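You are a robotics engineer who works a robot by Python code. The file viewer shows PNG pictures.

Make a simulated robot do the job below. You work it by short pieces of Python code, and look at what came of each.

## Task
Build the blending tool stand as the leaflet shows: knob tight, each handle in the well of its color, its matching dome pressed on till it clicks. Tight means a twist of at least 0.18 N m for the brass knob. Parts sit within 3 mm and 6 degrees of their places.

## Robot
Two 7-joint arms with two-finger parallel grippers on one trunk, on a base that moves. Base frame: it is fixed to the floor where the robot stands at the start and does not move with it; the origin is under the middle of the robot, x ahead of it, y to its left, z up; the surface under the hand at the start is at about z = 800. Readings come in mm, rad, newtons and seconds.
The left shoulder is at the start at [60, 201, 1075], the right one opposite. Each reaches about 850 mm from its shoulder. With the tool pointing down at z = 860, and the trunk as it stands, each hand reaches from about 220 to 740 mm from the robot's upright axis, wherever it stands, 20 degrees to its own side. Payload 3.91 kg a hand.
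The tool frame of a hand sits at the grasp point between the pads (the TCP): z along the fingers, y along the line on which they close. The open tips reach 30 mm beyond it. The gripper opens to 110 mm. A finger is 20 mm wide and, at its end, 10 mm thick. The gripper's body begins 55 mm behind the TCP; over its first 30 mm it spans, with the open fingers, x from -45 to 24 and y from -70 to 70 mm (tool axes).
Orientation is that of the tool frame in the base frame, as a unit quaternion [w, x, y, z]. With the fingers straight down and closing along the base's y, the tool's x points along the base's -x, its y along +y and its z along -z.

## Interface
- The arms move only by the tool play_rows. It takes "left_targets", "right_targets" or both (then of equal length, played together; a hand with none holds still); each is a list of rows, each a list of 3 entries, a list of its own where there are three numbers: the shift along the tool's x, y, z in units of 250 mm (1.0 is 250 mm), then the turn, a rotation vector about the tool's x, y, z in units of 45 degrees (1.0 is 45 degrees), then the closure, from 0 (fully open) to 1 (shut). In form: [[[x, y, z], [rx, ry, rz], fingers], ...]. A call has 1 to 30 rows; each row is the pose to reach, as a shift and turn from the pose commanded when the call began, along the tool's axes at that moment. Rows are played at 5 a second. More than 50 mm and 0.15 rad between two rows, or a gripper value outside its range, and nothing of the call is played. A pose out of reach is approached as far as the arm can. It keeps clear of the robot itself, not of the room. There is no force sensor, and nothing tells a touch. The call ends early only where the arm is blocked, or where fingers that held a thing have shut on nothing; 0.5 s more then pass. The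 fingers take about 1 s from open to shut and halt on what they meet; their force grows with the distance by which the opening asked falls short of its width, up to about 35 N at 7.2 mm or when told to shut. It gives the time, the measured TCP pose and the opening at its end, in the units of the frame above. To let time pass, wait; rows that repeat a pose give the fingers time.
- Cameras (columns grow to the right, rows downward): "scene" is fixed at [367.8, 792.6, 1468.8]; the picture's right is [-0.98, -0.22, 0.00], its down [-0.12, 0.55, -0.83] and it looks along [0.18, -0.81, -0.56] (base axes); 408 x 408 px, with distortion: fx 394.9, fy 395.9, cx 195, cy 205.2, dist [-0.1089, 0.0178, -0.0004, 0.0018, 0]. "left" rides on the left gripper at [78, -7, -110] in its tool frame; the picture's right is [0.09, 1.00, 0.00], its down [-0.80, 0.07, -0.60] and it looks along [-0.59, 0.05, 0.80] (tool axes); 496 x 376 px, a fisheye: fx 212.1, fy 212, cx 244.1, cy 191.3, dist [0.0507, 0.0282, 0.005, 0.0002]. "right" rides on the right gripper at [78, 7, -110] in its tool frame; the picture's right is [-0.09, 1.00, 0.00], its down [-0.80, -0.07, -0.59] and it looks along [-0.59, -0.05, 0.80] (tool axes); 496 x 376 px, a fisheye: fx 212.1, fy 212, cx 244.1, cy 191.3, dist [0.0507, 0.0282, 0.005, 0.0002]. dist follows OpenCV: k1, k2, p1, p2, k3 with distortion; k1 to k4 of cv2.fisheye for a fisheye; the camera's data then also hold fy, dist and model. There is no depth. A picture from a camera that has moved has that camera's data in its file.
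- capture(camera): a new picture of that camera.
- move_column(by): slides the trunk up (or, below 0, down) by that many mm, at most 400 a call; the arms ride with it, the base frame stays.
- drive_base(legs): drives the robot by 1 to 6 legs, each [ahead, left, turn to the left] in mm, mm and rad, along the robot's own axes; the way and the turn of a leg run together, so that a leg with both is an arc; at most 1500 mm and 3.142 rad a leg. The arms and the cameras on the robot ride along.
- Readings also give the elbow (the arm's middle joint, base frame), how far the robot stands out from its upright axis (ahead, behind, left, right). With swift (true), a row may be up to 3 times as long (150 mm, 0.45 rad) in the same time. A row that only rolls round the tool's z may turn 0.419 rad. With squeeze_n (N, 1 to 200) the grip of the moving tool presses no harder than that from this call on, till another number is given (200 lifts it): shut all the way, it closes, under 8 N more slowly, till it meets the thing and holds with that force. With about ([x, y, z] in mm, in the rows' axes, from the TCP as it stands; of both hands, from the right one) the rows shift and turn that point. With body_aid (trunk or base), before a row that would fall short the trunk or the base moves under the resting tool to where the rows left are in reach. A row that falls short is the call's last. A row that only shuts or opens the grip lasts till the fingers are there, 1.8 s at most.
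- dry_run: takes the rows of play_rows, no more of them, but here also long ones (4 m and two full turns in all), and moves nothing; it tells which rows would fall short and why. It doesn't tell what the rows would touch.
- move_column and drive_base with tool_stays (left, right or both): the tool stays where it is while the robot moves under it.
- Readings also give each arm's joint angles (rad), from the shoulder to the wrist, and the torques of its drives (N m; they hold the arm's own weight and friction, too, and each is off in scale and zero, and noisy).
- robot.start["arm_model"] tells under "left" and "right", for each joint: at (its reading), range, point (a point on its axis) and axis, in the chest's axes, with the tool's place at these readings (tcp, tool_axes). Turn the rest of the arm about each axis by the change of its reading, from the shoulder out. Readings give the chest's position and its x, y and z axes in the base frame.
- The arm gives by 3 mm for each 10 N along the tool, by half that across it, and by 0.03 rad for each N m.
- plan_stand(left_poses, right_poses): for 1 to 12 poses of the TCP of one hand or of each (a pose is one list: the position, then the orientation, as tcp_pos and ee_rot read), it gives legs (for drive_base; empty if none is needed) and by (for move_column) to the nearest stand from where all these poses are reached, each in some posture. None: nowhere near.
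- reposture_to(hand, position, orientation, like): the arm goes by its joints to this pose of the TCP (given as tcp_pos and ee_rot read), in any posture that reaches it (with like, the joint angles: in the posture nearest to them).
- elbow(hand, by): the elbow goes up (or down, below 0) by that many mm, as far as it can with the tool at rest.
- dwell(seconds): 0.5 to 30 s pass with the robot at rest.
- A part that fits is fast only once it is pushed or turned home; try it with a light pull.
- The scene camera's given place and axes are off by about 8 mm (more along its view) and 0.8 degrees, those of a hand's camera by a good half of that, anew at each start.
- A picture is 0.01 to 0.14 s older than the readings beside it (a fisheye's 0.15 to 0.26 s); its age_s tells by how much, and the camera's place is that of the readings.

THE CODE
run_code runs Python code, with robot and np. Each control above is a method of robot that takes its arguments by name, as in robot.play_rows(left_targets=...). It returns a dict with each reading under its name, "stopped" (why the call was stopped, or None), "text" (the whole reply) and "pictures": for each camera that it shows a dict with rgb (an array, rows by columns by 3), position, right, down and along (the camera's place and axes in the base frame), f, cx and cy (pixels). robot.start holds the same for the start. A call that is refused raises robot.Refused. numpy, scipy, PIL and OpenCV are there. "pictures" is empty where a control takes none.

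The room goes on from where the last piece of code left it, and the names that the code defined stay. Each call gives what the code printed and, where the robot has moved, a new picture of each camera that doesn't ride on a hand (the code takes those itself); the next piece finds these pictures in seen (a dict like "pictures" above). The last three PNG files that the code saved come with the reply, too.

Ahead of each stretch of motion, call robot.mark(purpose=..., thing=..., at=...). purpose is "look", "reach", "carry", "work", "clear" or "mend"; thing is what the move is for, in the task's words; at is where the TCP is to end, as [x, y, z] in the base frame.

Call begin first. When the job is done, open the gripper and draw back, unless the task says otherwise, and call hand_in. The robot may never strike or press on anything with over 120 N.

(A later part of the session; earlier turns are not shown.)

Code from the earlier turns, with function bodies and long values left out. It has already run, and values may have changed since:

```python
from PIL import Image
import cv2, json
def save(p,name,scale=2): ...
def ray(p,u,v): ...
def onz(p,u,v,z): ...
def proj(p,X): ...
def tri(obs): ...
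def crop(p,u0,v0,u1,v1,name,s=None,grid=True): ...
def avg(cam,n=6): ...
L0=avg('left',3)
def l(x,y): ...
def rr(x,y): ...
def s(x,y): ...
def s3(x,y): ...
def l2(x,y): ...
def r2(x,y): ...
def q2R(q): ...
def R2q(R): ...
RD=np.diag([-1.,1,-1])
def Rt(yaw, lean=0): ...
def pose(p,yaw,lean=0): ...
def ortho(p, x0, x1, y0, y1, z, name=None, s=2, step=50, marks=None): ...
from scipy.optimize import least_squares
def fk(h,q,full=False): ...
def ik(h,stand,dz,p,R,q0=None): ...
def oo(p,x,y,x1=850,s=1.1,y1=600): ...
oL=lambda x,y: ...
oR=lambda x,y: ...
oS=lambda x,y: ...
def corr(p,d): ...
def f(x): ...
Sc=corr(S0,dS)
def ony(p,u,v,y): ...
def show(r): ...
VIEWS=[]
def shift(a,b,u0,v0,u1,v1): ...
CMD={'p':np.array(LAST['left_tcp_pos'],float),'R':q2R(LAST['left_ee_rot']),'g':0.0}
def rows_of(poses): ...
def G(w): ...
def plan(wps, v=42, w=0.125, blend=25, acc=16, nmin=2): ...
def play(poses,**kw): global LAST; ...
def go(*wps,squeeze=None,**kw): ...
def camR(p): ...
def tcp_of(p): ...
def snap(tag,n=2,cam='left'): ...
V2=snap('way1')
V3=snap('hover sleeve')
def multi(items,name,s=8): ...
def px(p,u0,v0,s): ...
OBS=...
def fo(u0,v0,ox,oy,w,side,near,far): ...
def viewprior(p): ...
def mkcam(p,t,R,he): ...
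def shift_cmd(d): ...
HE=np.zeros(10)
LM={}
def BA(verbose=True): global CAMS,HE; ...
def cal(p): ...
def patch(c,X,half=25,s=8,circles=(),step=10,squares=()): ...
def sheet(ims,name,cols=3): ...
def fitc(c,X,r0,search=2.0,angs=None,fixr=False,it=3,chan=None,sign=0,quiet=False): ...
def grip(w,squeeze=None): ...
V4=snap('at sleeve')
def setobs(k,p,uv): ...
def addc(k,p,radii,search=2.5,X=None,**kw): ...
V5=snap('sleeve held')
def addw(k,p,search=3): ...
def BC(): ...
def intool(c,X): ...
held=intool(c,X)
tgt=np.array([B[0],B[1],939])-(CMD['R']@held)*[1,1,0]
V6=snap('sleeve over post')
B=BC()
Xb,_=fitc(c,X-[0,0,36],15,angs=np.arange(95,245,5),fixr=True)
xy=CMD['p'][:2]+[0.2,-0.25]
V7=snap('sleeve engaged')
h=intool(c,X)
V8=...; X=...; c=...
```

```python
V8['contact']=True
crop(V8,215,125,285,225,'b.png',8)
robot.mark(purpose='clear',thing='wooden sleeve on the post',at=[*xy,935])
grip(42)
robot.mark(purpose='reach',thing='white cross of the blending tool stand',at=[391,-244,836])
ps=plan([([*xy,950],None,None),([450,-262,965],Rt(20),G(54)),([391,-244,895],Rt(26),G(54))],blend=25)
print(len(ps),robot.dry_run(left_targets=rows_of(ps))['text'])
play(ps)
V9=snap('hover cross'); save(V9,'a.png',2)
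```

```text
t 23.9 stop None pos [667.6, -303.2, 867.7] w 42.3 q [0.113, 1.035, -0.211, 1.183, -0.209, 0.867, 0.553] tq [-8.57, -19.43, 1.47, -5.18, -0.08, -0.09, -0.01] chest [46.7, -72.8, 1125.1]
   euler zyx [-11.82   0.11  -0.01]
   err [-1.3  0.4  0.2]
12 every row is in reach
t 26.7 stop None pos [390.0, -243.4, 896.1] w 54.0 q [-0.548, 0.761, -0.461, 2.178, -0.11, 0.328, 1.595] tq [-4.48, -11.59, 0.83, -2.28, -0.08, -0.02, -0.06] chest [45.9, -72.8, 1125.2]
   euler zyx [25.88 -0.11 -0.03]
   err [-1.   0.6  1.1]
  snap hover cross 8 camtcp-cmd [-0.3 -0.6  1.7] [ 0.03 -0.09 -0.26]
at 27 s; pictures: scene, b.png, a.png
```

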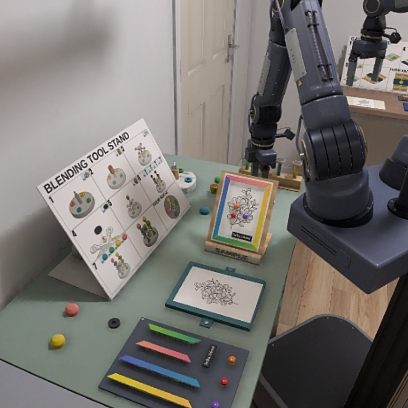

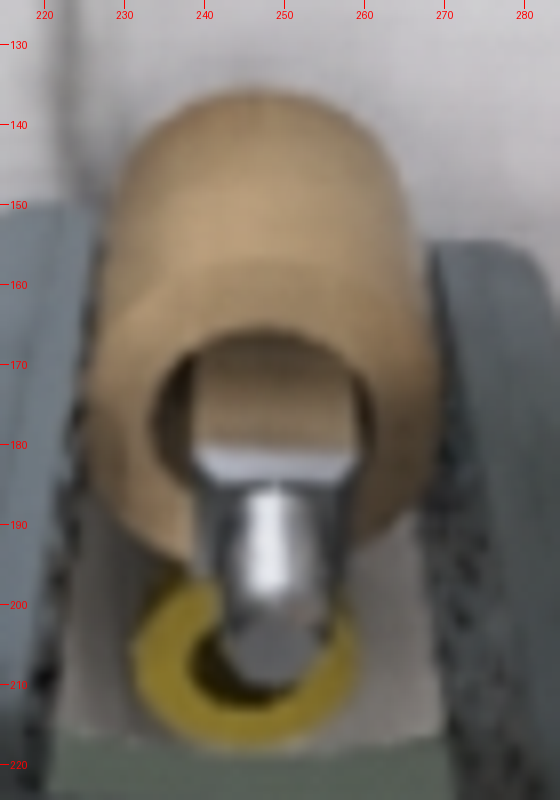

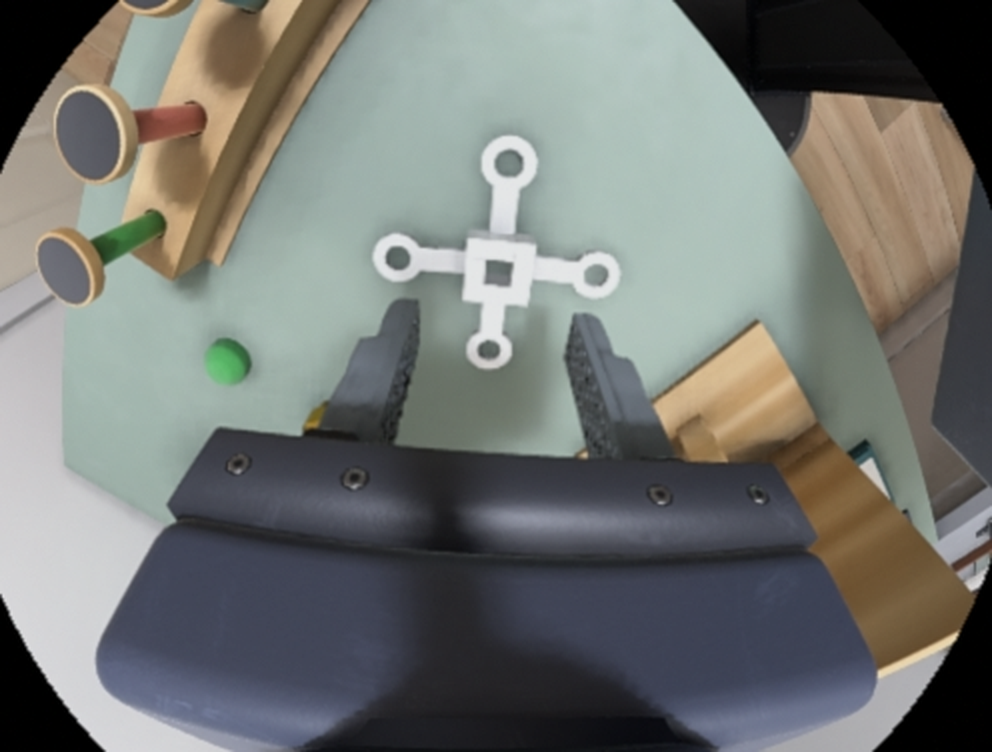

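```python
for k in ['ring1','ring2','ring3','ring4']: addc(k,V9,[6.5,12.5],search=2.5,chan=[1,0,1])
for k in ['hr','hg']: addc(k,V9,[14.5],search=2.5,chan=[1,0,-1],sign=1)
setobs('green',V9,(228/2-.5,361/2-.5)); setobs('hub',V9,(498.5/2-.5,273/2-.5)); setobs('rackfoot',V9,(221/2-.5,267/2-.5))
setobs('stud',V8,(215+272/8-.5,125+645/8-.5))
BA()
c=cal(V9); C=np.mean([LM['ring%d'%i] for i in range(1,5)],0)
def crossyaw(r1,r2,r3,r4):
    a=r3-r1; b=r2-r4; return np.degrees(np.arctan2(a[1]-b[0],a[0]+b[1]))
yc=crossyaw(*[LM['ring%d'%i] for i in range(1,5)]); print(C,yc)
sheet([patch(c,[C[0],C[1],LM['hub'][2]],25,10,squares=[(6.5,yc),(15,yc)]),patch(c,[C[0],C[1],797],25,10,squares=[(6.5,yc),(15,yc)])],'a.png')
```

```text
circle [ 344.92 -264.12  802.7 ] r 6.43 mad 0.09
  circle [ 344.78 -264.07  802.7 ] r 12.44 mad 0.09
  circle [ 367.47 -198.48  802.93] r 6.21 mad 0.1
  circle [ 367.69 -198.19  802.93] r 12.44 mad 0.12
  circle [ 433.46 -221.33  802.89] r 6.25 mad 0.09
  circle [ 433.54 -221.2   802.89] r 12.54 mad 0.15
  circle [ 411.04 -287.04  802.07] r 6.32 mad 0.08
  circle [ 411.15 -287.09  802.07] r 12.51 mad 0.09
  circle [ 384.86 -392.    889.07] r 16.23 mad 0.56
  circle [ 436.92 -399.88  889.43] r 16.06 mad 0.58
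HE [-3.4047 -0.5429  4.6283  0.0079  0.0014  0.0012  0.0008 -0.6527  0.0853 -0.1753] 
 sd [0.5856 0.2772 1.1668 0.0016 0.0019 0.0014 0.002  0.1191 0.2734 0.708 ] rms 0.81
  view start [ 0.1  0.7 -0.1] [0.03 0.05 0.12] t-cmd 
  view afterdrive [-2.3 -1.9  0.5] [-0.06  0.02 -0.23] t-cmd [-2.3 -1.9  0.5]
  view hover cross [ 0.5 -0.4  0.2] [-0.02 -0.06 -0.03] t-cmd [ 0.3 -0.4  0.6]
  view way1 [ 0.2  0.3 -0.2] [ 0.02 -0.01 -0.01] t-cmd [ 0.2  0.2 -0.4]
  view hover sleeve [-0.8  0.4 -0.3] [0.01 0.03 0.02] t-cmd [-0.7  0.5 -0. ]
  view sleeve over post [-0.6  0.2 -0.1] [0.   0.01 0.01] t-cmd [-0.3  0.2  0.2]
  view sleeve engaged [0.3 0.1 0.7] [ 0.01 -0.01  0.  ] t-cmd [ 0.1 -0.3  1.1]
  view sleeve down [-0.5  0.  -1.5] [ 0.01  0.   -0.01] t-cmd [-1.  -0.4  0.7]
  view at sleeve [ 0.5 -0.5  0.1] [ 0.   -0.02 -0.01] t-cmd [ 0.7 -0.8  0.3]
hub [ 389.5 -243.4  813.8] [0.4, 0.1, 0.1]
ring1 [ 345.  -264.8  803.7] [0.1, 0.0, 0.0]
ring2 [ 368.  -198.6  802.8] [0.1, 0.2, 0.1]
ring3 [ 434.8 -221.4  802.1] [0.3, 0.2, 0.1]
ring4 [ 411.3 -287.9  803.3] [0.4, 0.3, 0.2]
green [ 525.4 -359.1  801.6] [0.8, 0.3, 0.1, 0.3]
teal [ 539.2 -164.7  799.8] [0.1, 0.1]
knobtop [ 529.6 -283.7  819.8] [0.5, 0.1, 0.2]
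wb [ 618.1 -295.6  828.8] [0.2, 0.7, 0.1, 0.1, 0.2, 0.1, 0.1]
wg [ 659.9 -352.6  828.8] [0.6, 0.7, 0.1, 0.2, 0.1, 0.1, 0.3, 0.3]
wr [ 675.  -253.8  828.8] [0.1, 0.1, 0.2, 0.5, 0.1]
wy [ 716.8 -310.8  828.8] [0.2, 0.1]
sleevetop [ 707.1 -424.4  833.8] [0.4, 0.4, 0.1, 0.1, 0.1]
stud [ 667.5 -303.2  885.2] [0.2, 0.7, 0.1]
hy [ 276.3 -376.3  887.1] [0.2, 0.2]
hb [ 329.6 -383.8  888.9] [0.3, 0.2]
hr [ 383.7 -390.4  892.3] [0.6, 0.5, 0.2]
hg [ 436.3 -399.6  891.1] [0.7, 0.1, 0.4, 0.3]
leafBR [ 586.2 -177.3  796.9] [0.7, 0.4, 0.2, 0.1]
leaffoot [ 773.9 -221.8  797.4] [0.1, 0.2, 0.2, 0.1]
rackfoot [ 463.1 -376.6  801.1] [0.1, 0.3, 1.1, 0.5]
leafTR [ 742.5 -205.9 1057.4] [0.2, 0.1]
[ 389.78405817 -243.17457401  802.96777871] 25.821276647741495
at 27 s; pictures: a.png
```

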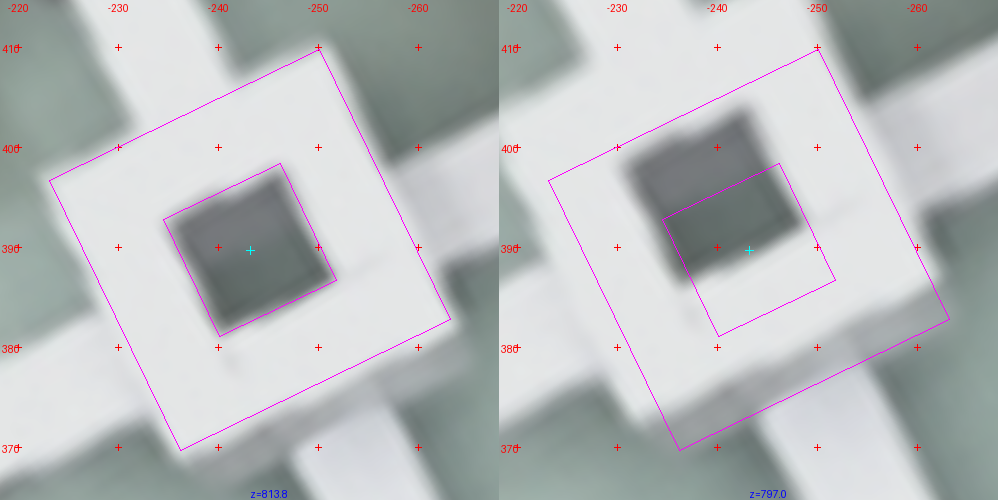

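```python
robot.mark(purpose='reach',thing='white cross of the blending tool stand',at=[389.6,-242.9,835])
go(([389.6,-242.9,834.6],Rt(25.9),G(42)),v=24,acc=10)
V10=snap('at cross'); c=cal(V10)
for k in ['ring1','ring3']: addc(k,V10,[6.3,12.5],search=2.5,chan=[1,0,1])
grip(0,squeeze=25)
V11=snap('cross held'); save(V11,'a.png',2); crop(V10,160,85,340,235,'b.png',6)
```

```text
t 28.1 stop None pos [388.0, -243.7, 836.6] w 43.1 q [-0.456, 0.956, -0.41, 2.145, -0.082, 0.148, 1.58] tq [-5.2, -12.81, 0.88, -1.39, -0.06, -0.01, -0.05] chest [45.9, -72.9, 1125.2]
   euler zyx [26.13 -0.11 -0.03]
   err [-1.6 -0.8  2. ]
  snap at cross 9 camtcp-cmd [-0.7 -0.3  1.3] [-0.07 -0.12  0.13]
  circle [ 346.09 -263.7   803.65] r 6.41 mad 0.04
  circle [ 346.12 -263.75  803.65] r 12.36 mad 0.08
  circle [ 435.71 -220.47  802.12] r 6.29 mad 0.1
  circle [ 435.8  -220.52  802.12] r 12.58 mad 0.08
t 29.3 stop None pos [388.1, -243.6, 836.7] w 31.4 q [-0.456, 0.956, -0.412, 2.143, -0.082, 0.154, 1.58] tq [-5.58, -13.04, 0.71, -1.21, -0.06, -0.03, 0.02] chest [46.0, -72.9, 1125.2]
   euler zyx [26.13 -0.14  0.09]
   err [-1.5 -0.7  2.1]
  snap cross held 10 camtcp-cmd [-1.2 -0.5  0.7] [ 0.03 -0.01  0.15]
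at 29 s; pictures: scene, a.png, b.png
```

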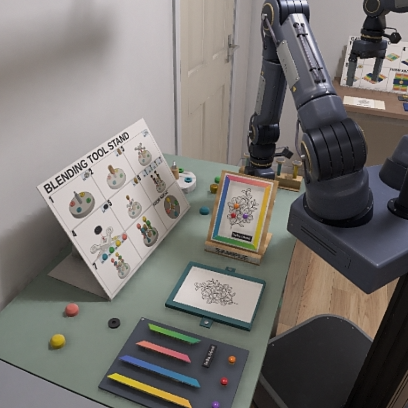

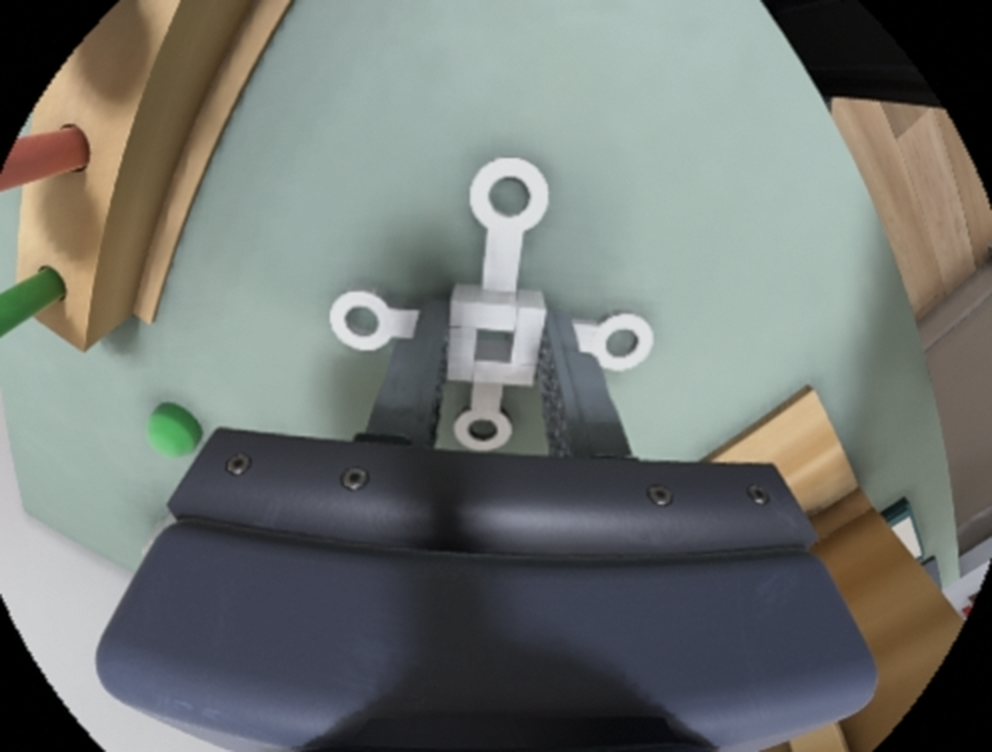

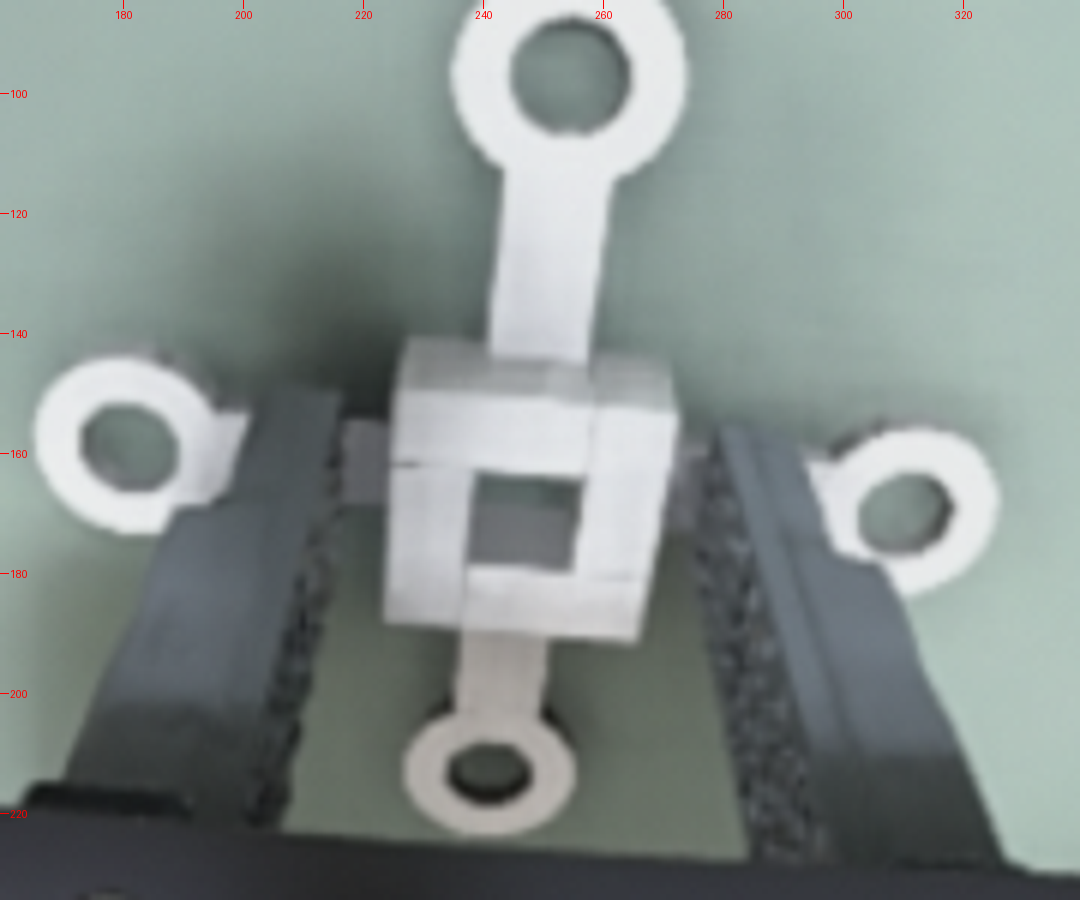

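```python
for k in ['ring2','ring4']: addc(k,V10,[6.3],search=2.5,chan=[1,0,1],sign=1)
setobs('hub',V10,(160+526/6-.5,85+521/6-.5))
BA(False); B=BC(); print(B,[LM[k].round(1) for k in ['hub','ring1','ring2','ring3','ring4']])
c=cal(V11); zr=np.mean([LM['ring%d'%i][2] for i in range(1,5)])+(c['t'][2]-cal(V10)['t'][2])
RH=[intool(c,fitc(c,[*LM['ring%d'%i][:2],zr],6.3,2.5,chan=[1,0,1],sign=1)[0]) for i in range(1,5)]
held=np.mean(RH,0); print(np.round(RH,2),held)
YAWB=crossyaw(LM['wb'],LM['wr'],LM['wy'],LM['wg']); dy=crossyaw(*[RD@a for a in RH]); print(YAWB,dy)
Rg=Rt(YAWB-dy); tgt=np.array([B[0],B[1],929])-(Rg@held)*[1,1,0]+[0.3,0,0]
robot.mark(purpose='carry',thing='white cross onto the post of the stand',at=[tgt[0],tgt[1],897])
go(([392,-244,900],None,None),([tgt[0]-25,tgt[1]+5,965],Rg,None),([tgt[0],tgt[1],950],Rg,None),(tgt,Rg,None),v=38)
V12=snap('cross over post'); save(V12,'a.png',2)
```

```text
circle [ 369.28 -197.92  802.83] r 6.3 mad 0.1
  circle [ 411.81 -286.67  803.27] r 6.43 mad 0.04
HE [-3.0205 -0.5582  4.2726  0.0075  0.0006  0.0019  0.0019 -0.6301  0.1679 -0.1677] 
 sd [0.5713 0.2739 1.1527 0.0015 0.0018 0.0014 0.002  0.1198 0.2685 0.7061] rms 0.81
  view start [ 0.3  0.5 -0.1] [0.02 0.03 0.12] t-cmd 
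  view afterdrive [-2.2 -1.4  0.4] [-0.05  0.02 -0.26] t-cmd [-2.2 -1.4  0.4]
  view hover cross [ 1.  -0.1  0.1] [-0.   -0.07 -0.05] t-cmd [ 0.8 -0.1  0.5]
  view at cross [-0.4 -0.6  0.1] [-0.01  0.01  0.01] t-cmd [-0.7 -0.7  0.6]
  view way1 [ 0.2  0.4 -0.2] [ 0.03 -0.01 -0.01] t-cmd [ 0.2  0.3 -0.5]
  view hover sleeve [-0.7  0.5 -0.3] [0.02 0.04 0.02] t-cmd [-0.7  0.5 -0. ]
  view sleeve over post [-0.5  0.2 -0.1] [0.   0.01 0.01] t-cmd [-0.2  0.2  0.2]
  view sleeve engaged [0.4 0.1 0.7] [ 0.01 -0.01  0.  ] t-cmd [ 0.2 -0.3  1.1]
  view sleeve down [-0.3  0.  -1.4] [ 0.01  0.   -0.01] t-cmd [-0.8 -0.4  0.7]
  view at sleeve [ 0.6 -0.5  0.1] [ 0.   -0.01 -0.01] t-cmd [ 0.8 -0.8  0.3]
[ 667.45470564 -303.16173876  829.15345324] [array([ 389.7, -243. ,  814.1]), array([ 345.5, -264.4,  804.1]), array([ 368.6, -198.4,  803.1]), array([ 435.1, -221.2,  802.6]), array([ 411.6, -287.4,  803.3])]
  circle [ 346.36 -263.65  803.1 ] r 6.49 mad 0.05
  circle [ 369.6  -197.37  803.1 ] r 6.39 mad 0.08
  circle [ 436.03 -220.41  803.1 ] r 6.34 mad 0.12
  circle [ 412.86 -286.87  803.1 ] r 6.44 mad 0.08
[[ 47.57   0.27  31.87]
 [ -2.37  49.66  31.93]
 [-51.98  -0.16  31.94]
 [ -2.02 -49.75  31.88]] [-2.2018524   0.0055204  31.90785413]
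-8.76892511258206 -0.2233507609430744
t 32.6 stop None pos [664.5, -302.6, 929.6] w 31.4 q [0.073, 0.911, -0.204, 1.216, -0.223, 0.965, 0.623] tq [-7.42, -17.91, 1.63, -6.11, -0.2, 0.07, -0.02] chest [46.7, -72.8, 1124.8]
   euler zyx [-8.72  0.01  0.11]
   err [-1.1  0.2  0.6]
  snap cross over post 11 camtcp-cmd [ 0.6 -0.6 -0. ] [-0.01  0.02 -0.22]
at 33 s; pictures: scene, a.png
```

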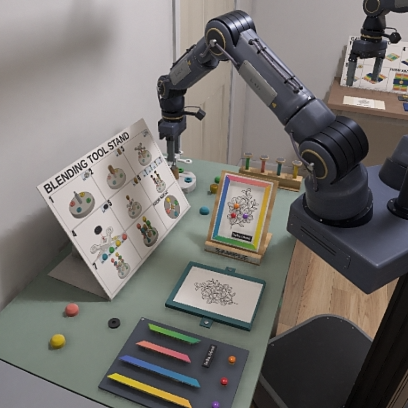

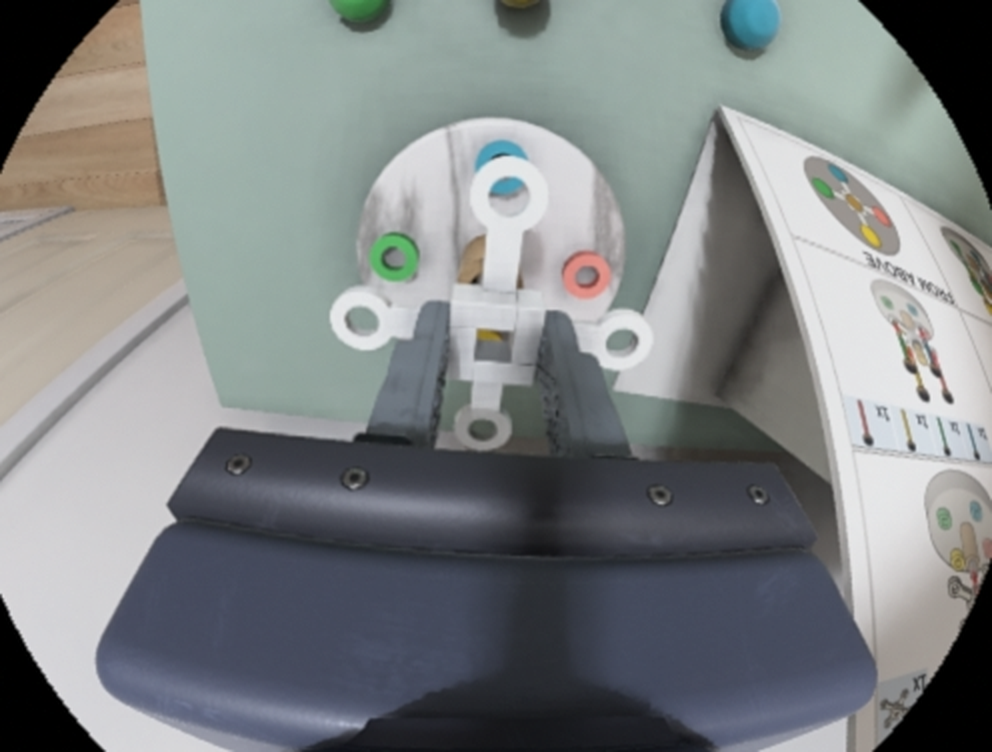

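```python
def locate(p,sp=0.9,sr=0.0015,quiet=False):
    t,R,_=viewprior(p); o=[(LM[k],u,v) for k in OBS if k in LM for q,u,v in OBS[k] if q is p]
    X=np.array([a[0] for a in o]); uv=np.array([a[1:] for a in o])
    mk=lambda x:mkcam(p,t+x[:3],cv2.Rodrigues(x[3:].copy())[0]@R,HE)
    s_=least_squares(lambda x:np.r_[((proj(mk(x),X)-uv)/0.2).ravel(),x[:3]/sp,x[3:]/sr],np.zeros(6),x_scale='jac')
    c=mk(s_.x); CAMS[p['tag']]=c
    if not quiet: print('  located',p['tag'],c['t'].round(2),'t-cmd',(c['t']-p['cmd']['p']).round(2),'res',(s_.fun[:-6]*.2).round(2))
    return c
for k in ['wg','wr']: addw(k,V12)
c=locate(V12); off=c['t']+c['R']@held-B; print('off',off)
X,_=fitc(c,c['t']+c['R']@RH[3],6.4,1.5,chan=[1,0,1],sign=1); print(intool(c,X)-RH[3])
xy=CMD['p'][:2]-off[:2]
go(([*xy,912],None,None),v=9,acc=6)
V13=snap('cross at shoulder')
for k in ['wg','wr']: addw(k,V13)
c=locate(V13); off=c['t']+c['R']@held-B; print('off',off)
crop(V13,160,65,340,235,'a.png',6)
sheet([patch(c,[B[0],B[1],LM['stud'][2]],20,12,circles=[3,4]),patch(c,[B[0],B[1],c['t'][2]-21.2],20,12,squares=[(6.1,YAWB),(16,YAWB)])],'b.png')
```

```text
wg [ 658.42 -353.35  829.16] 5.5 [-0.29  0.81]
   wr [ 675.82 -254.81  829.14] 6.49 [ 0.07 -0.09]
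  located cross over post [ 665.79 -301.97  929.46] t-cmd [0.22 0.87 0.46] res [-0.06  0.87  0.17 -0.86]
off [ 0.50900113  0.8485778  68.39428899]
  circle [ 660.52 -351.46  897.62] r 6.49 mad 0.09
[ 0.01381135  0.04394125 -0.00003827]
t 33.7 stop None pos [663.9, -304.2, 914.2] w 31.4 q [0.08, 0.937, -0.206, 1.22, -0.223, 0.934, 0.627] tq [-8.16, -18.18, 1.4, -5.71, -0.08, -0.06, -0.01] chest [46.7, -72.8, 1124.8]
   euler zyx [-8.6   0.01  0.11]
   err [-1.2 -0.5  2.2]
  snap cross at shoulder 12 camtcp-cmd [ 0.1 -0.9  1.3] [ 0.07  0.04 -0.17]
   wg [ 660.84 -353.14  829.16] 6.46 [-0.41  0.15]
   wr [ 675.79 -254.36  829.14] 6.49 [-0.28  0.05]
  located cross at shoulder [ 664.28 -303.4   912.41] t-cmd [-0.78  0.28  0.41] res [-0.   -0.09  0.02  0.06]
off [-1.00072273 -0.53294414 51.34929891]
at 34 s; pictures: scene, a.png, b.png
```

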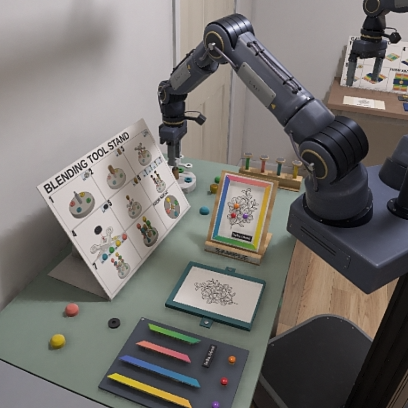

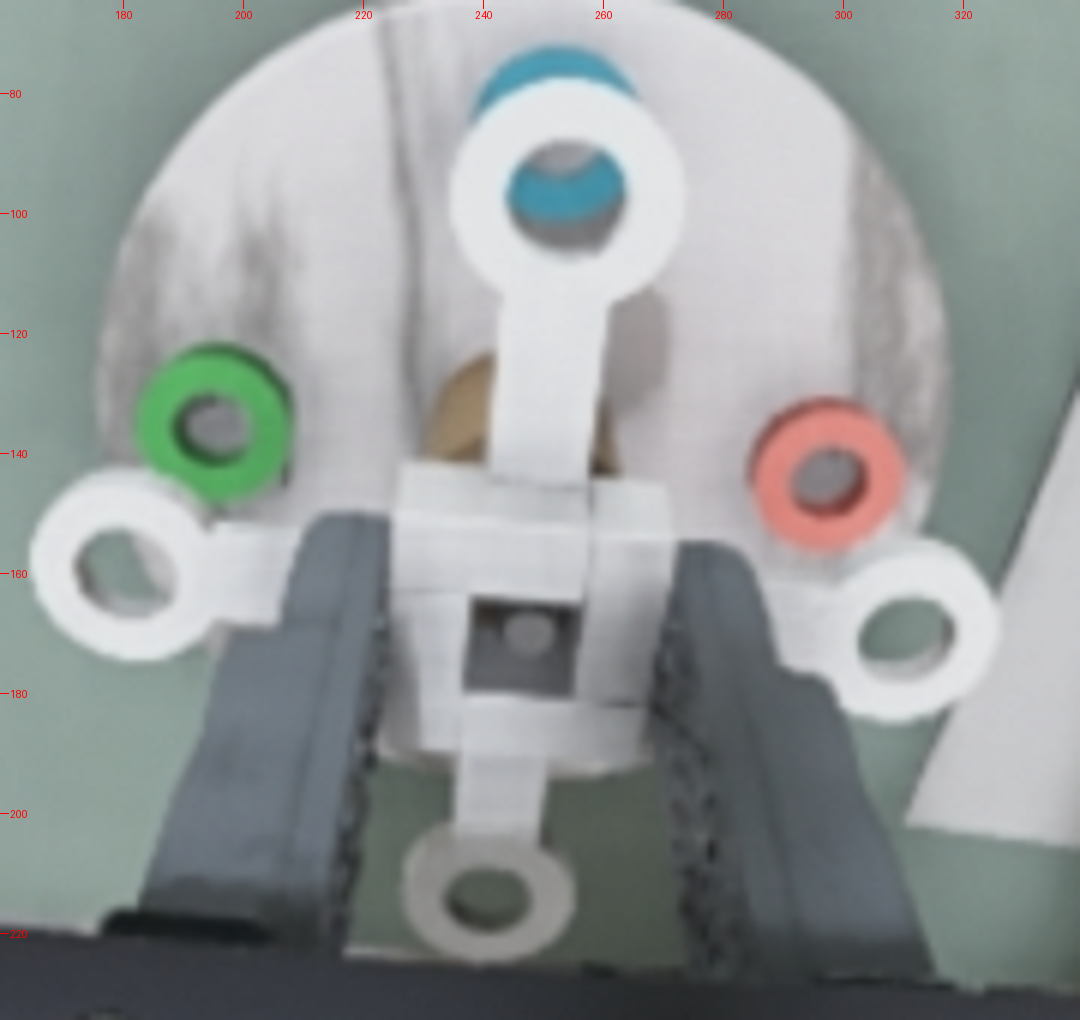

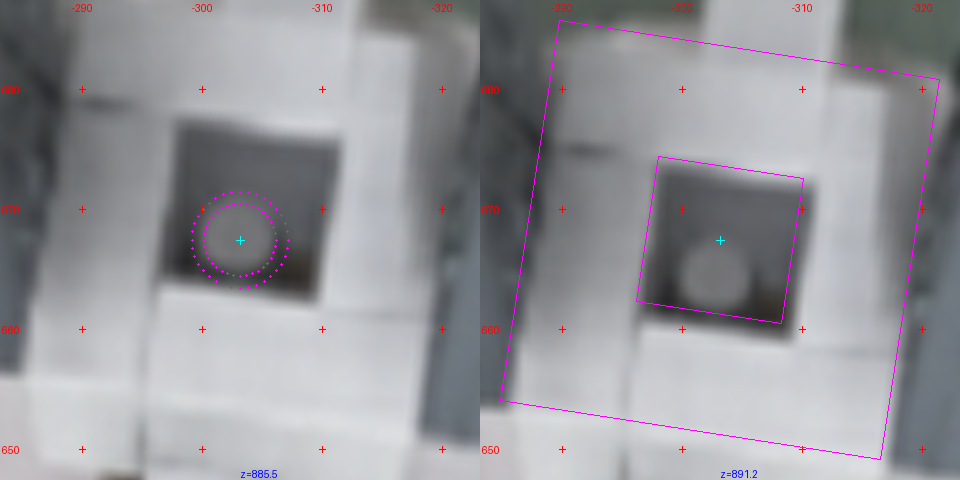

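```python
for k in ['wg','wr']: OBS[k]=[o for o in OBS[k] if o[0] is not V12]
xy=CMD['p'][:2]-off[:2]
R_=CMD['R']
play([(np.r_[xy,z],R_,1.0) for z in [911,908.5,905,901,897.5,895.6]])
V14=snap('cross down'); V14['contact']=True
for k in ['wg','wr']: addw(k,V14,2)
c=locate(V14); print('off',c['t']+c['R']@held-B)
X,_=fitc(c,c['t']+c['R']@RH[3],6.4,1.5,chan=[1,0,1],sign=1); print(intool(c,X)-RH[3])
crop(V14,160,65,340,235,'a.png',6)
```

```text
t 35.1 stop None pos [664.9, -304.5, 897.1] w 31.4 q [0.093, 0.97, -0.206, 1.211, -0.222, 0.908, 0.623] tq [-6.86, -17.38, 1.14, -5.66, -0.2, -0.49, -0.06] chest [46.3, -72.7, 1124.9]
   euler zyx [-8.6  0.   0. ]
   err [-1.2 -1.3  1.5]
  snap cross down 13 camtcp-cmd [-1.  -1.1  1.9] [ 0.04  0.07 -0.17]
   wg [ 658.78 -353.45  829.16] 5.61 [-0.91  1.03]
   wr [ 675.03 -255.04  829.14] 6.45 [-0.13  0.02]
  located cross down [ 665.41 -303.4   898.14] t-cmd [-0.65 -0.25  2.54] res [-0.06  0.58  0.15 -0.56]
off [ 0.11415006 -0.58665184 37.08046389]
  circle [ 660.   -352.88  866.31] r 6.52 mad 0.06
[0.07459176 0.04631351 0.00000007]
at 35 s; pictures: scene, a.png
```

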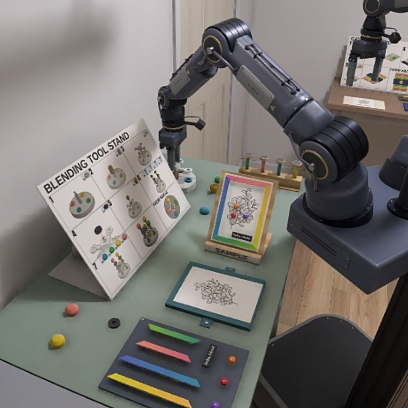

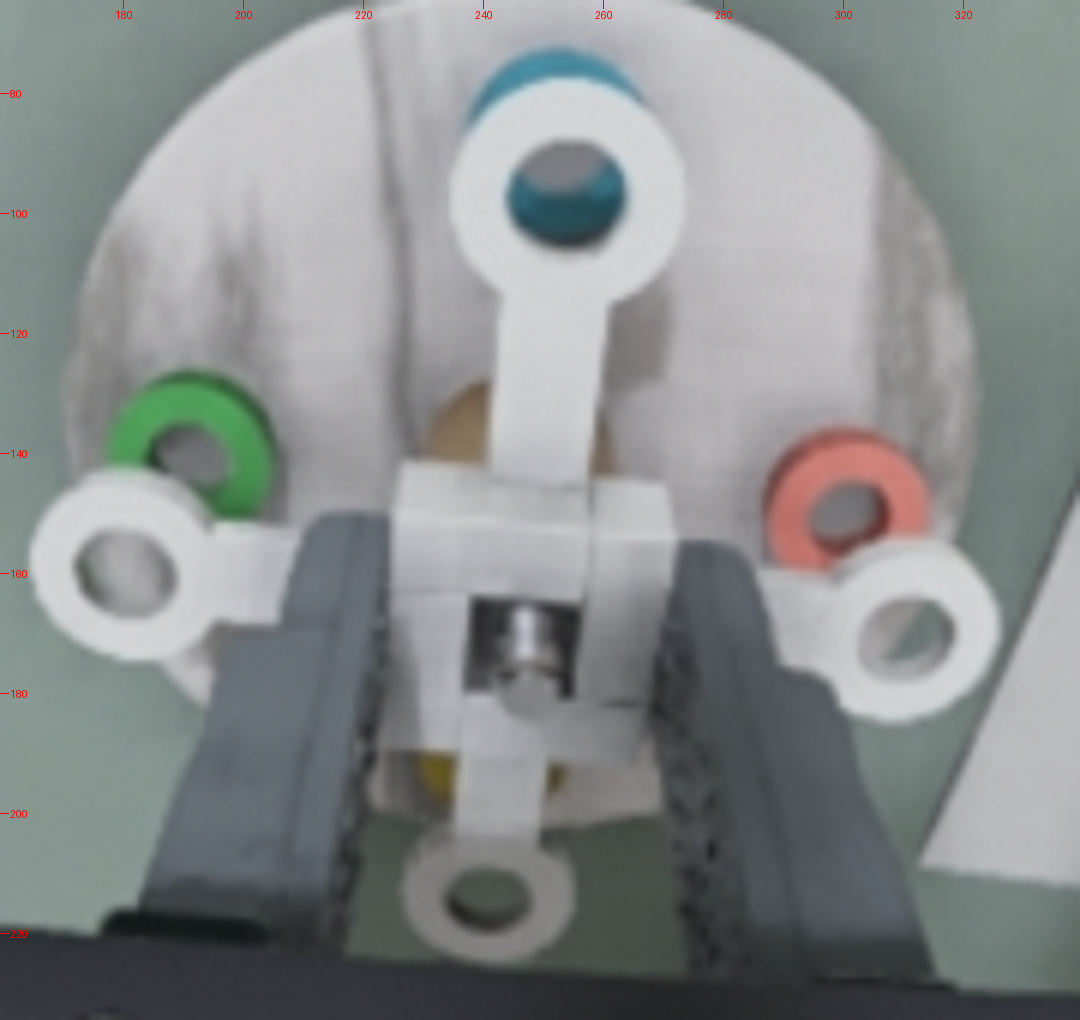

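```python
for k in ['wg','wr']: OBS[k]=[o for o in OBS[k] if o[0] is not V14]
robot.mark(purpose='clear',thing='white cross on the post',at=[655,-300,965])
grip(44)
go(([*xy,930],None,None),([650,-298,962],None,None)),v=30)
V15=snap('cross placed'); crop(V15,160,50,340,220,'b.png',6)
robot.mark(purpose='reach',thing='black washer of the blending tool stand',at=[650,293,829])
ps=plan([([622,-240,995],None,None),([615,-100,1000],None,None),([630,200,975],Rt(0),None),([648,293,930],Rt(0),None),([650,293,880],Rt(0),G(48))],blend=35)
print(len(ps),robot.dry_run(left_targets=rows_of(ps))['text'])
play(ps)
V16=snap('hover washer'); save(V16,'a.png',2)
```

```text
Traceback (most recent call last):
  File "code28", line 5
    go(([*xy,930],None,None),([650,-298,962],None,None)),v=30)
                                                             ^
SyntaxError: unmatched ')'
at 35 s; pictures: none, as the robot has not moved
```

```python
for k in ['wg','wr']: OBS[k]=[o for o in OBS[k] if o[0] is not V14]
robot.mark(purpose='clear',thing='white cross on the post',at=[650,-298,962])
grip(44)
go(([*xy,930],None,None),([650,-298,962],None,None),v=30)
V15=snap('cross placed'); crop(V15,160,50,340,220,'b.png',6)
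robot.mark(purpose='reach',thing='black washer of the blending tool stand',at=[650,293,829])
ps=plan([([622,-240,995],None,None),([615,-100,1000],None,None),([630,200,975],Rt(0),None),([648,293,930],Rt(0),None),([650,293,880],Rt(0),G(48))],blend=35)
print(len(ps),robot.dry_run(left_targets=rows_of(ps))['text'])
play(ps)
V16=snap('hover washer'); save(V16,'a.png',2)
```

```text
t 35.9 stop None pos [665.9, -304.1, 897.7] w 44.4 q [0.094, 0.974, -0.204, 1.21, -0.222, 0.906, 0.623] tq [-8.27, -17.18, 1.54, -4.53, -0.04, -0.02, 0.0] chest [46.6, -72.8, 1124.8]
   euler zyx [-8.6  0.   0. ]
   err [-0.2 -0.9  2.1]
t 37.1 stop None pos [650.0, -299.3, 961.8] w 44.4 q [0.028, 0.822, -0.215, 1.286, -0.225, 0.993, 0.642] tq [-7.44, -16.92, 1.42, -6.24, 0.0, 0.03, -0.03] chest [46.6, -72.8, 1124.8]
   euler zyx [-8.72  0.01  0.11]
   err [ 0.  -1.3 -0.2]
  snap cross placed 14 camtcp-cmd [ 1.5 -1.6 -0.6] [ 0.11 -0.01 -0.19]
19 every row is in reach
t 42.1 stop None pos [646.8, 292.6, 879.6] w 47.6 q [1.215, 0.653, -0.339, 1.417, 0.236, 0.757, -0.75] tq [-1.31, -18.62, -0.39, -4.55, -0.2, -0.05, -0.02] chest [46.0, -71.4, 1125.9]
   euler zyx [-0.11  0.11  0.11]
   err [-3.2 -0.4 -0.4]
  snap hover washer 15 camtcp-cmd [-1.9 -0.5  0.1] [ 0.08  0.05 -0.15]
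at 42 s; pictures: scene, b.png, a.png
```

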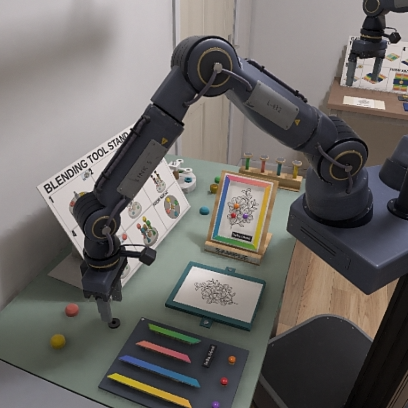

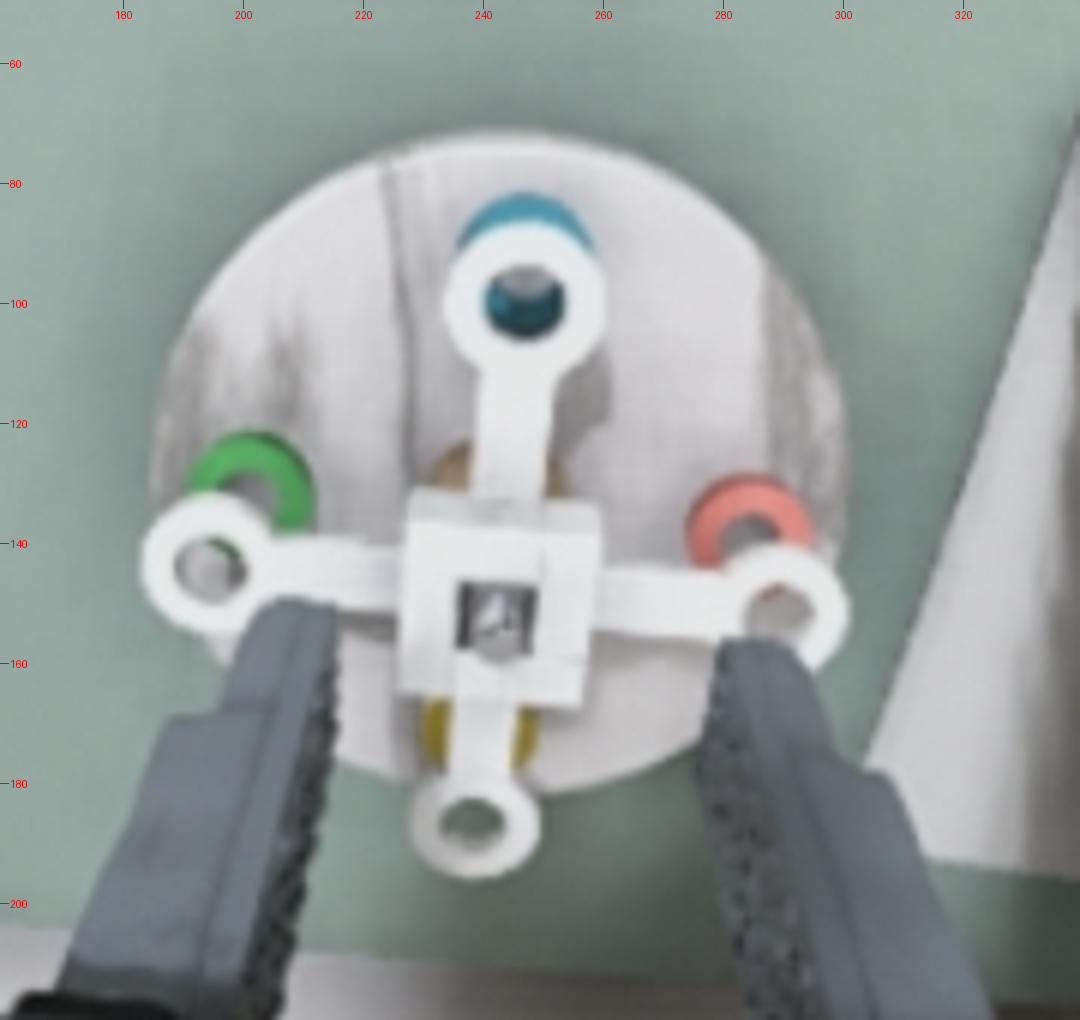

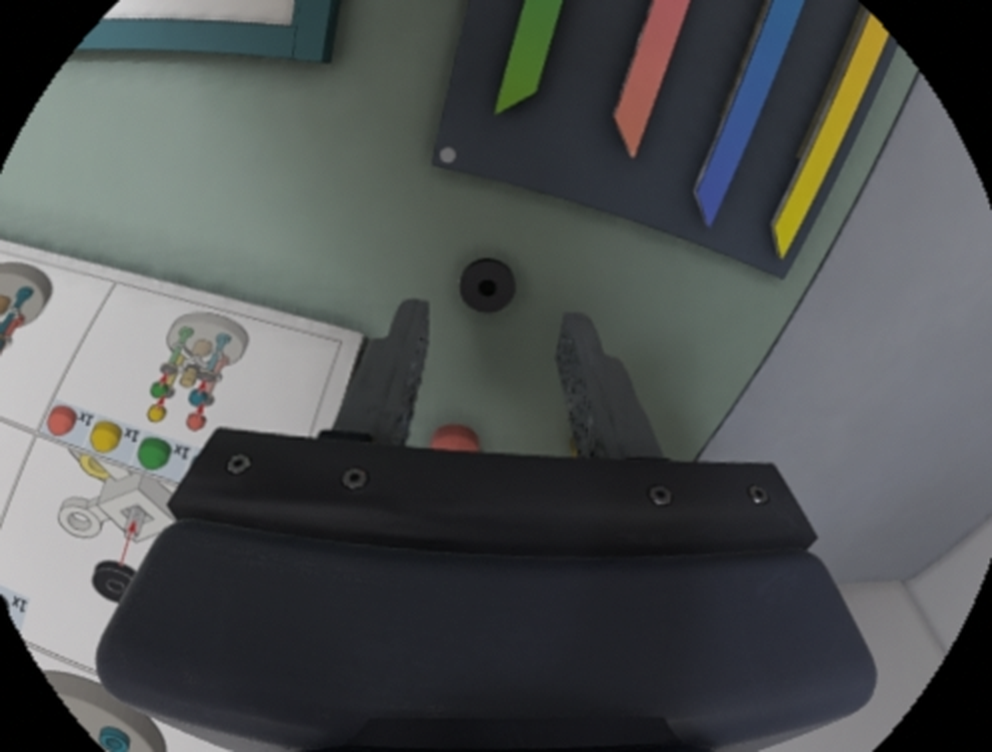

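```python
V16=dict(V16); VIEWS[-1]=V16; V16['rgb']=avg('left',6)['rgb']
def bright(p,g=0.5):
    q=dict(p); q['rgb']=(255*(p['rgb']/255.)**g).astype(np.uint8); return q
crop(bright(V16),0,145,130,320,'a.png',6); Image.open('a.png').rotate(180).save('a.png')
crop(bright(V16),220,120,268,165,'b.png',14)
c=cal(V16)
print(tri([(c,243,143.5),(cal(L0),299.5,204),(Sc,30+672/8-.5,290+259/8-.5)]))
for z in [803,806]:
    X=onz(c,243,143.5,z); fitc(c,X,4.5); fitc(c,X,13,angs=np.arange(-90,95,5))
X=onz(c,243,143.5,803); fitc(c,[X[0],X[1],797.5],13,angs=np.arange(95,270,5))
```

```text
(array([648.82686388, 288.06253299, 805.70672466]), [4.0, 1.7, 2.6])
  circle [653.9  290.17 803.  ] r 4.14 mad 0.06
  circle [653.8 290.2 803. ] r 13.02 mad 0.1
  circle [652.6  290.09 806.  ] r 4.07 mad 0.06
  circle [652.49 290.12 806.  ] r 12.81 mad 0.1
  circle [654.31 290.24 797.5 ] r 13.19 mad 0.07
at 42 s; pictures: a.png, b.png
```

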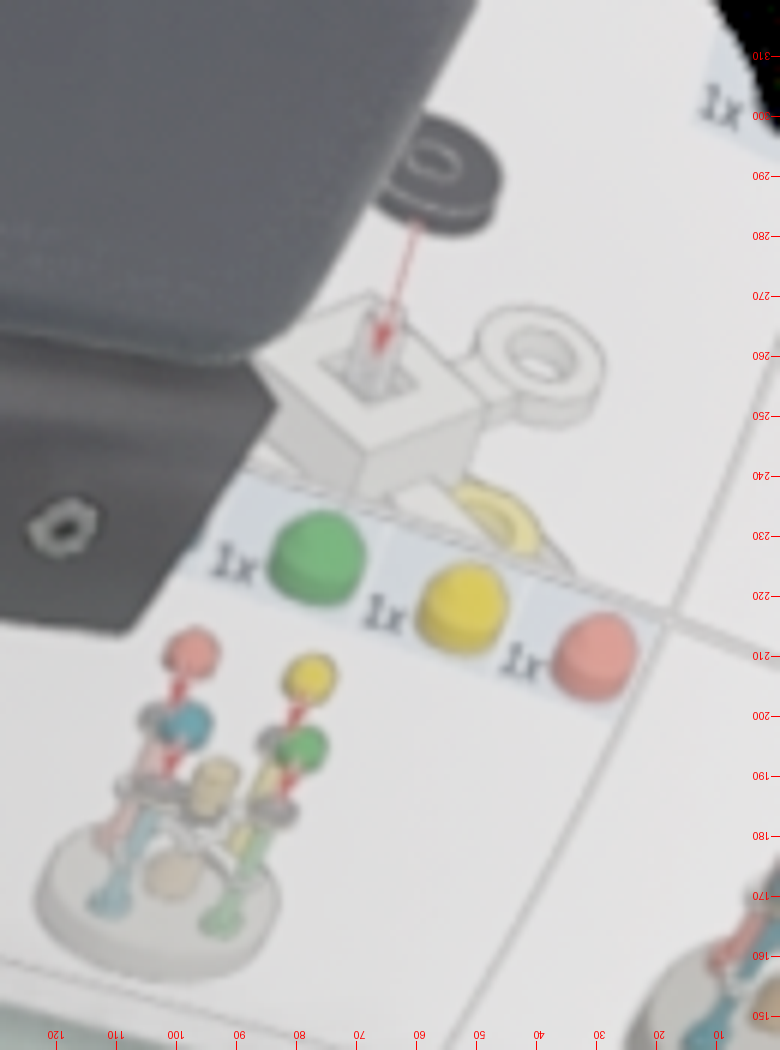

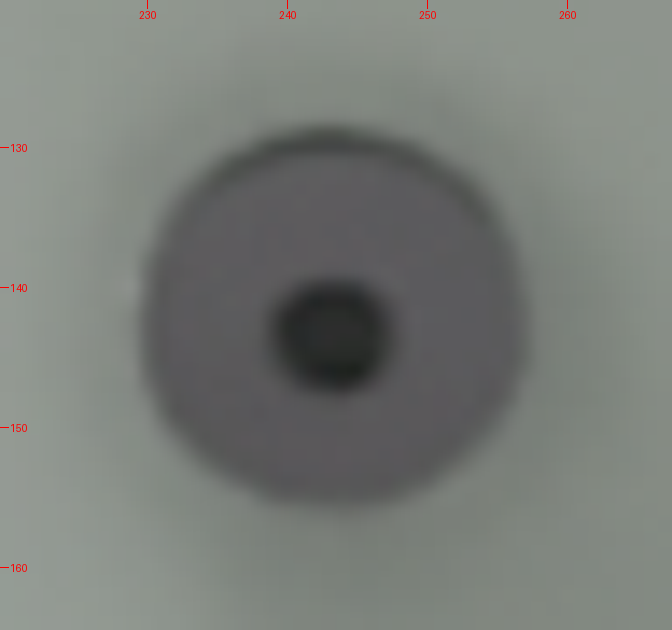

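```python
c=cal(V16); Wp=np.array([654.0,290.2,802.5]); LM['washer']=Wp; addc('washer',V16,[4.2],1.5)
xy=CMD['p'][:2]+Wp[:2]-c['t'][:2]
go(([*xy,850],None,G(40)),([*xy,828.5],None,G(38)),v=18,acc=8,blend=8)
V17=snap('at washer',3); addc('washer',V17,[4.2],3)
c=cal(V17); X,e=tri([(cal(p),u,v) for p,u,v in OBS['washer']]); print(X,e,intool(c,X))
X,_=fitc(c,Wp,4.2,3); fitc(c,X,13,angs=np.arange(-90,95,5)); print(intool(c,X))
crop(bright(V17,.7),190,120,300,220,'a.png',9)
```

```text
circle [654.12 290.19 802.5 ] r 4.15 mad 0.07
t 43.3 stop None pos [651.8, 288.8, 829.3] w 39.4 q [1.234, 0.773, -0.312, 1.365, 0.258, 0.693, -0.75] tq [-0.65, -17.62, 0.16, -4.74, 0.12, -0.23, -0.03] chest [46.1, -71.3, 1125.9]
   euler zyx [-0.23  0.12  0.23]
   err [-2.9 -1.5  0.8]
  snap at washer 16 camtcp-cmd [ 0.1 -0.7  1.5] [ 0.14  0.31 -0.12]
  circle [651.34 290.02 802.5 ] r 4.05 mad 0.12
[664.42052316 291.11290023 778.60871648] [0.3, 0.3] [-10.18934899   1.04505842  50.20341362]
  circle [651.34 290.02 802.5 ] r 4.05 mad 0.12
  circle [651.13 290.32 802.5 ] r 12.89 mad 0.12
[ 2.93366457 -0.02494146 26.33440404]
at 43 s; pictures: scene, a.png
```

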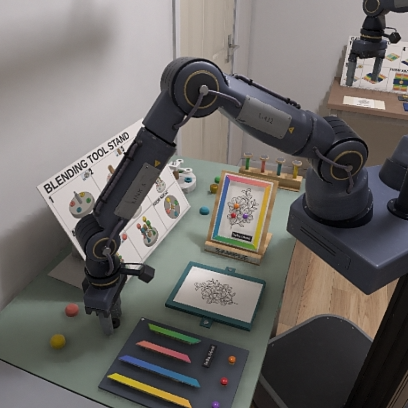

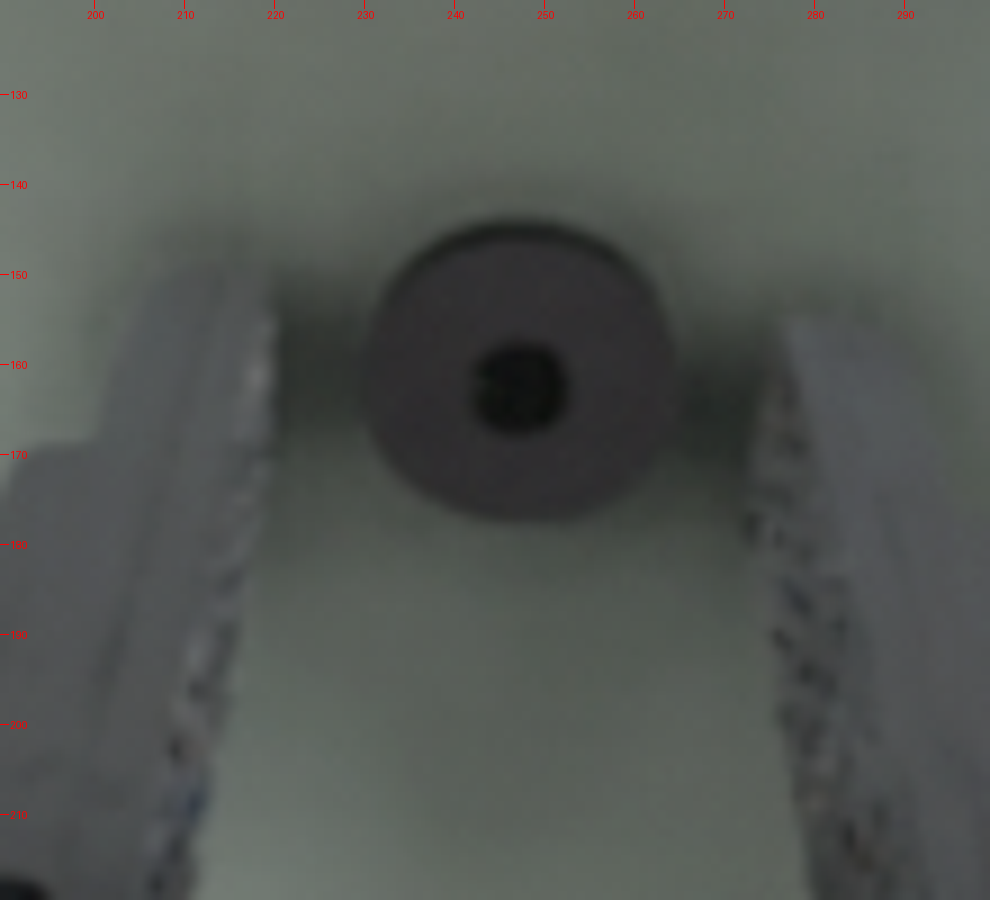

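```python
save(bright(V17,.7),'a.png',2)
for p in [V16,V17]:
    c=cal(p); X=onz(cal(V16),447.5/2-.5,155/2-.5,802); fitc(c,X,3.5,3.5,chan=[1,1,1],sign=-1)
    X,_=fitc(c,[652,290,802.5],4.2,3); fitc(c,X,13,1.5,angs=np.arange(0,360,5),chan=[1,-1,0],sign=-1); fitc(c,X,13,1.5,angs=np.r_[np.arange(60,100,3),np.arange(-100,-60,3),-10,0,10])
ortho(bright(cal(V16),.6),540,740,180,480,798,'b.png',4); ortho(bright(cal(V17),.6),540,740,180,480,798,'c.png',4)
```

```text
circle [595.25 268.94 802.  ] r 3.14 mad 0.06
  circle [654.11 290.19 802.5 ] r 4.15 mad 0.05
  circle [653.59 289.74 802.5 ] r 13.33 mad 0.47
  circle [653.92 290.31 802.5 ] r 13.04 mad 0.07
  circle [594.66 269.6  802.  ] r 3.04 mad 0.05
  circle [651.34 290.04 802.5 ] r 4.04 mad 0.13
  circle [650.81 289.85 802.5 ] r 12.92 mad 0.43
  circle [651.23 290.09 802.5 ] r 12.66 mad 0.1
at 43 s; pictures: a.png, b.png, c.png
```

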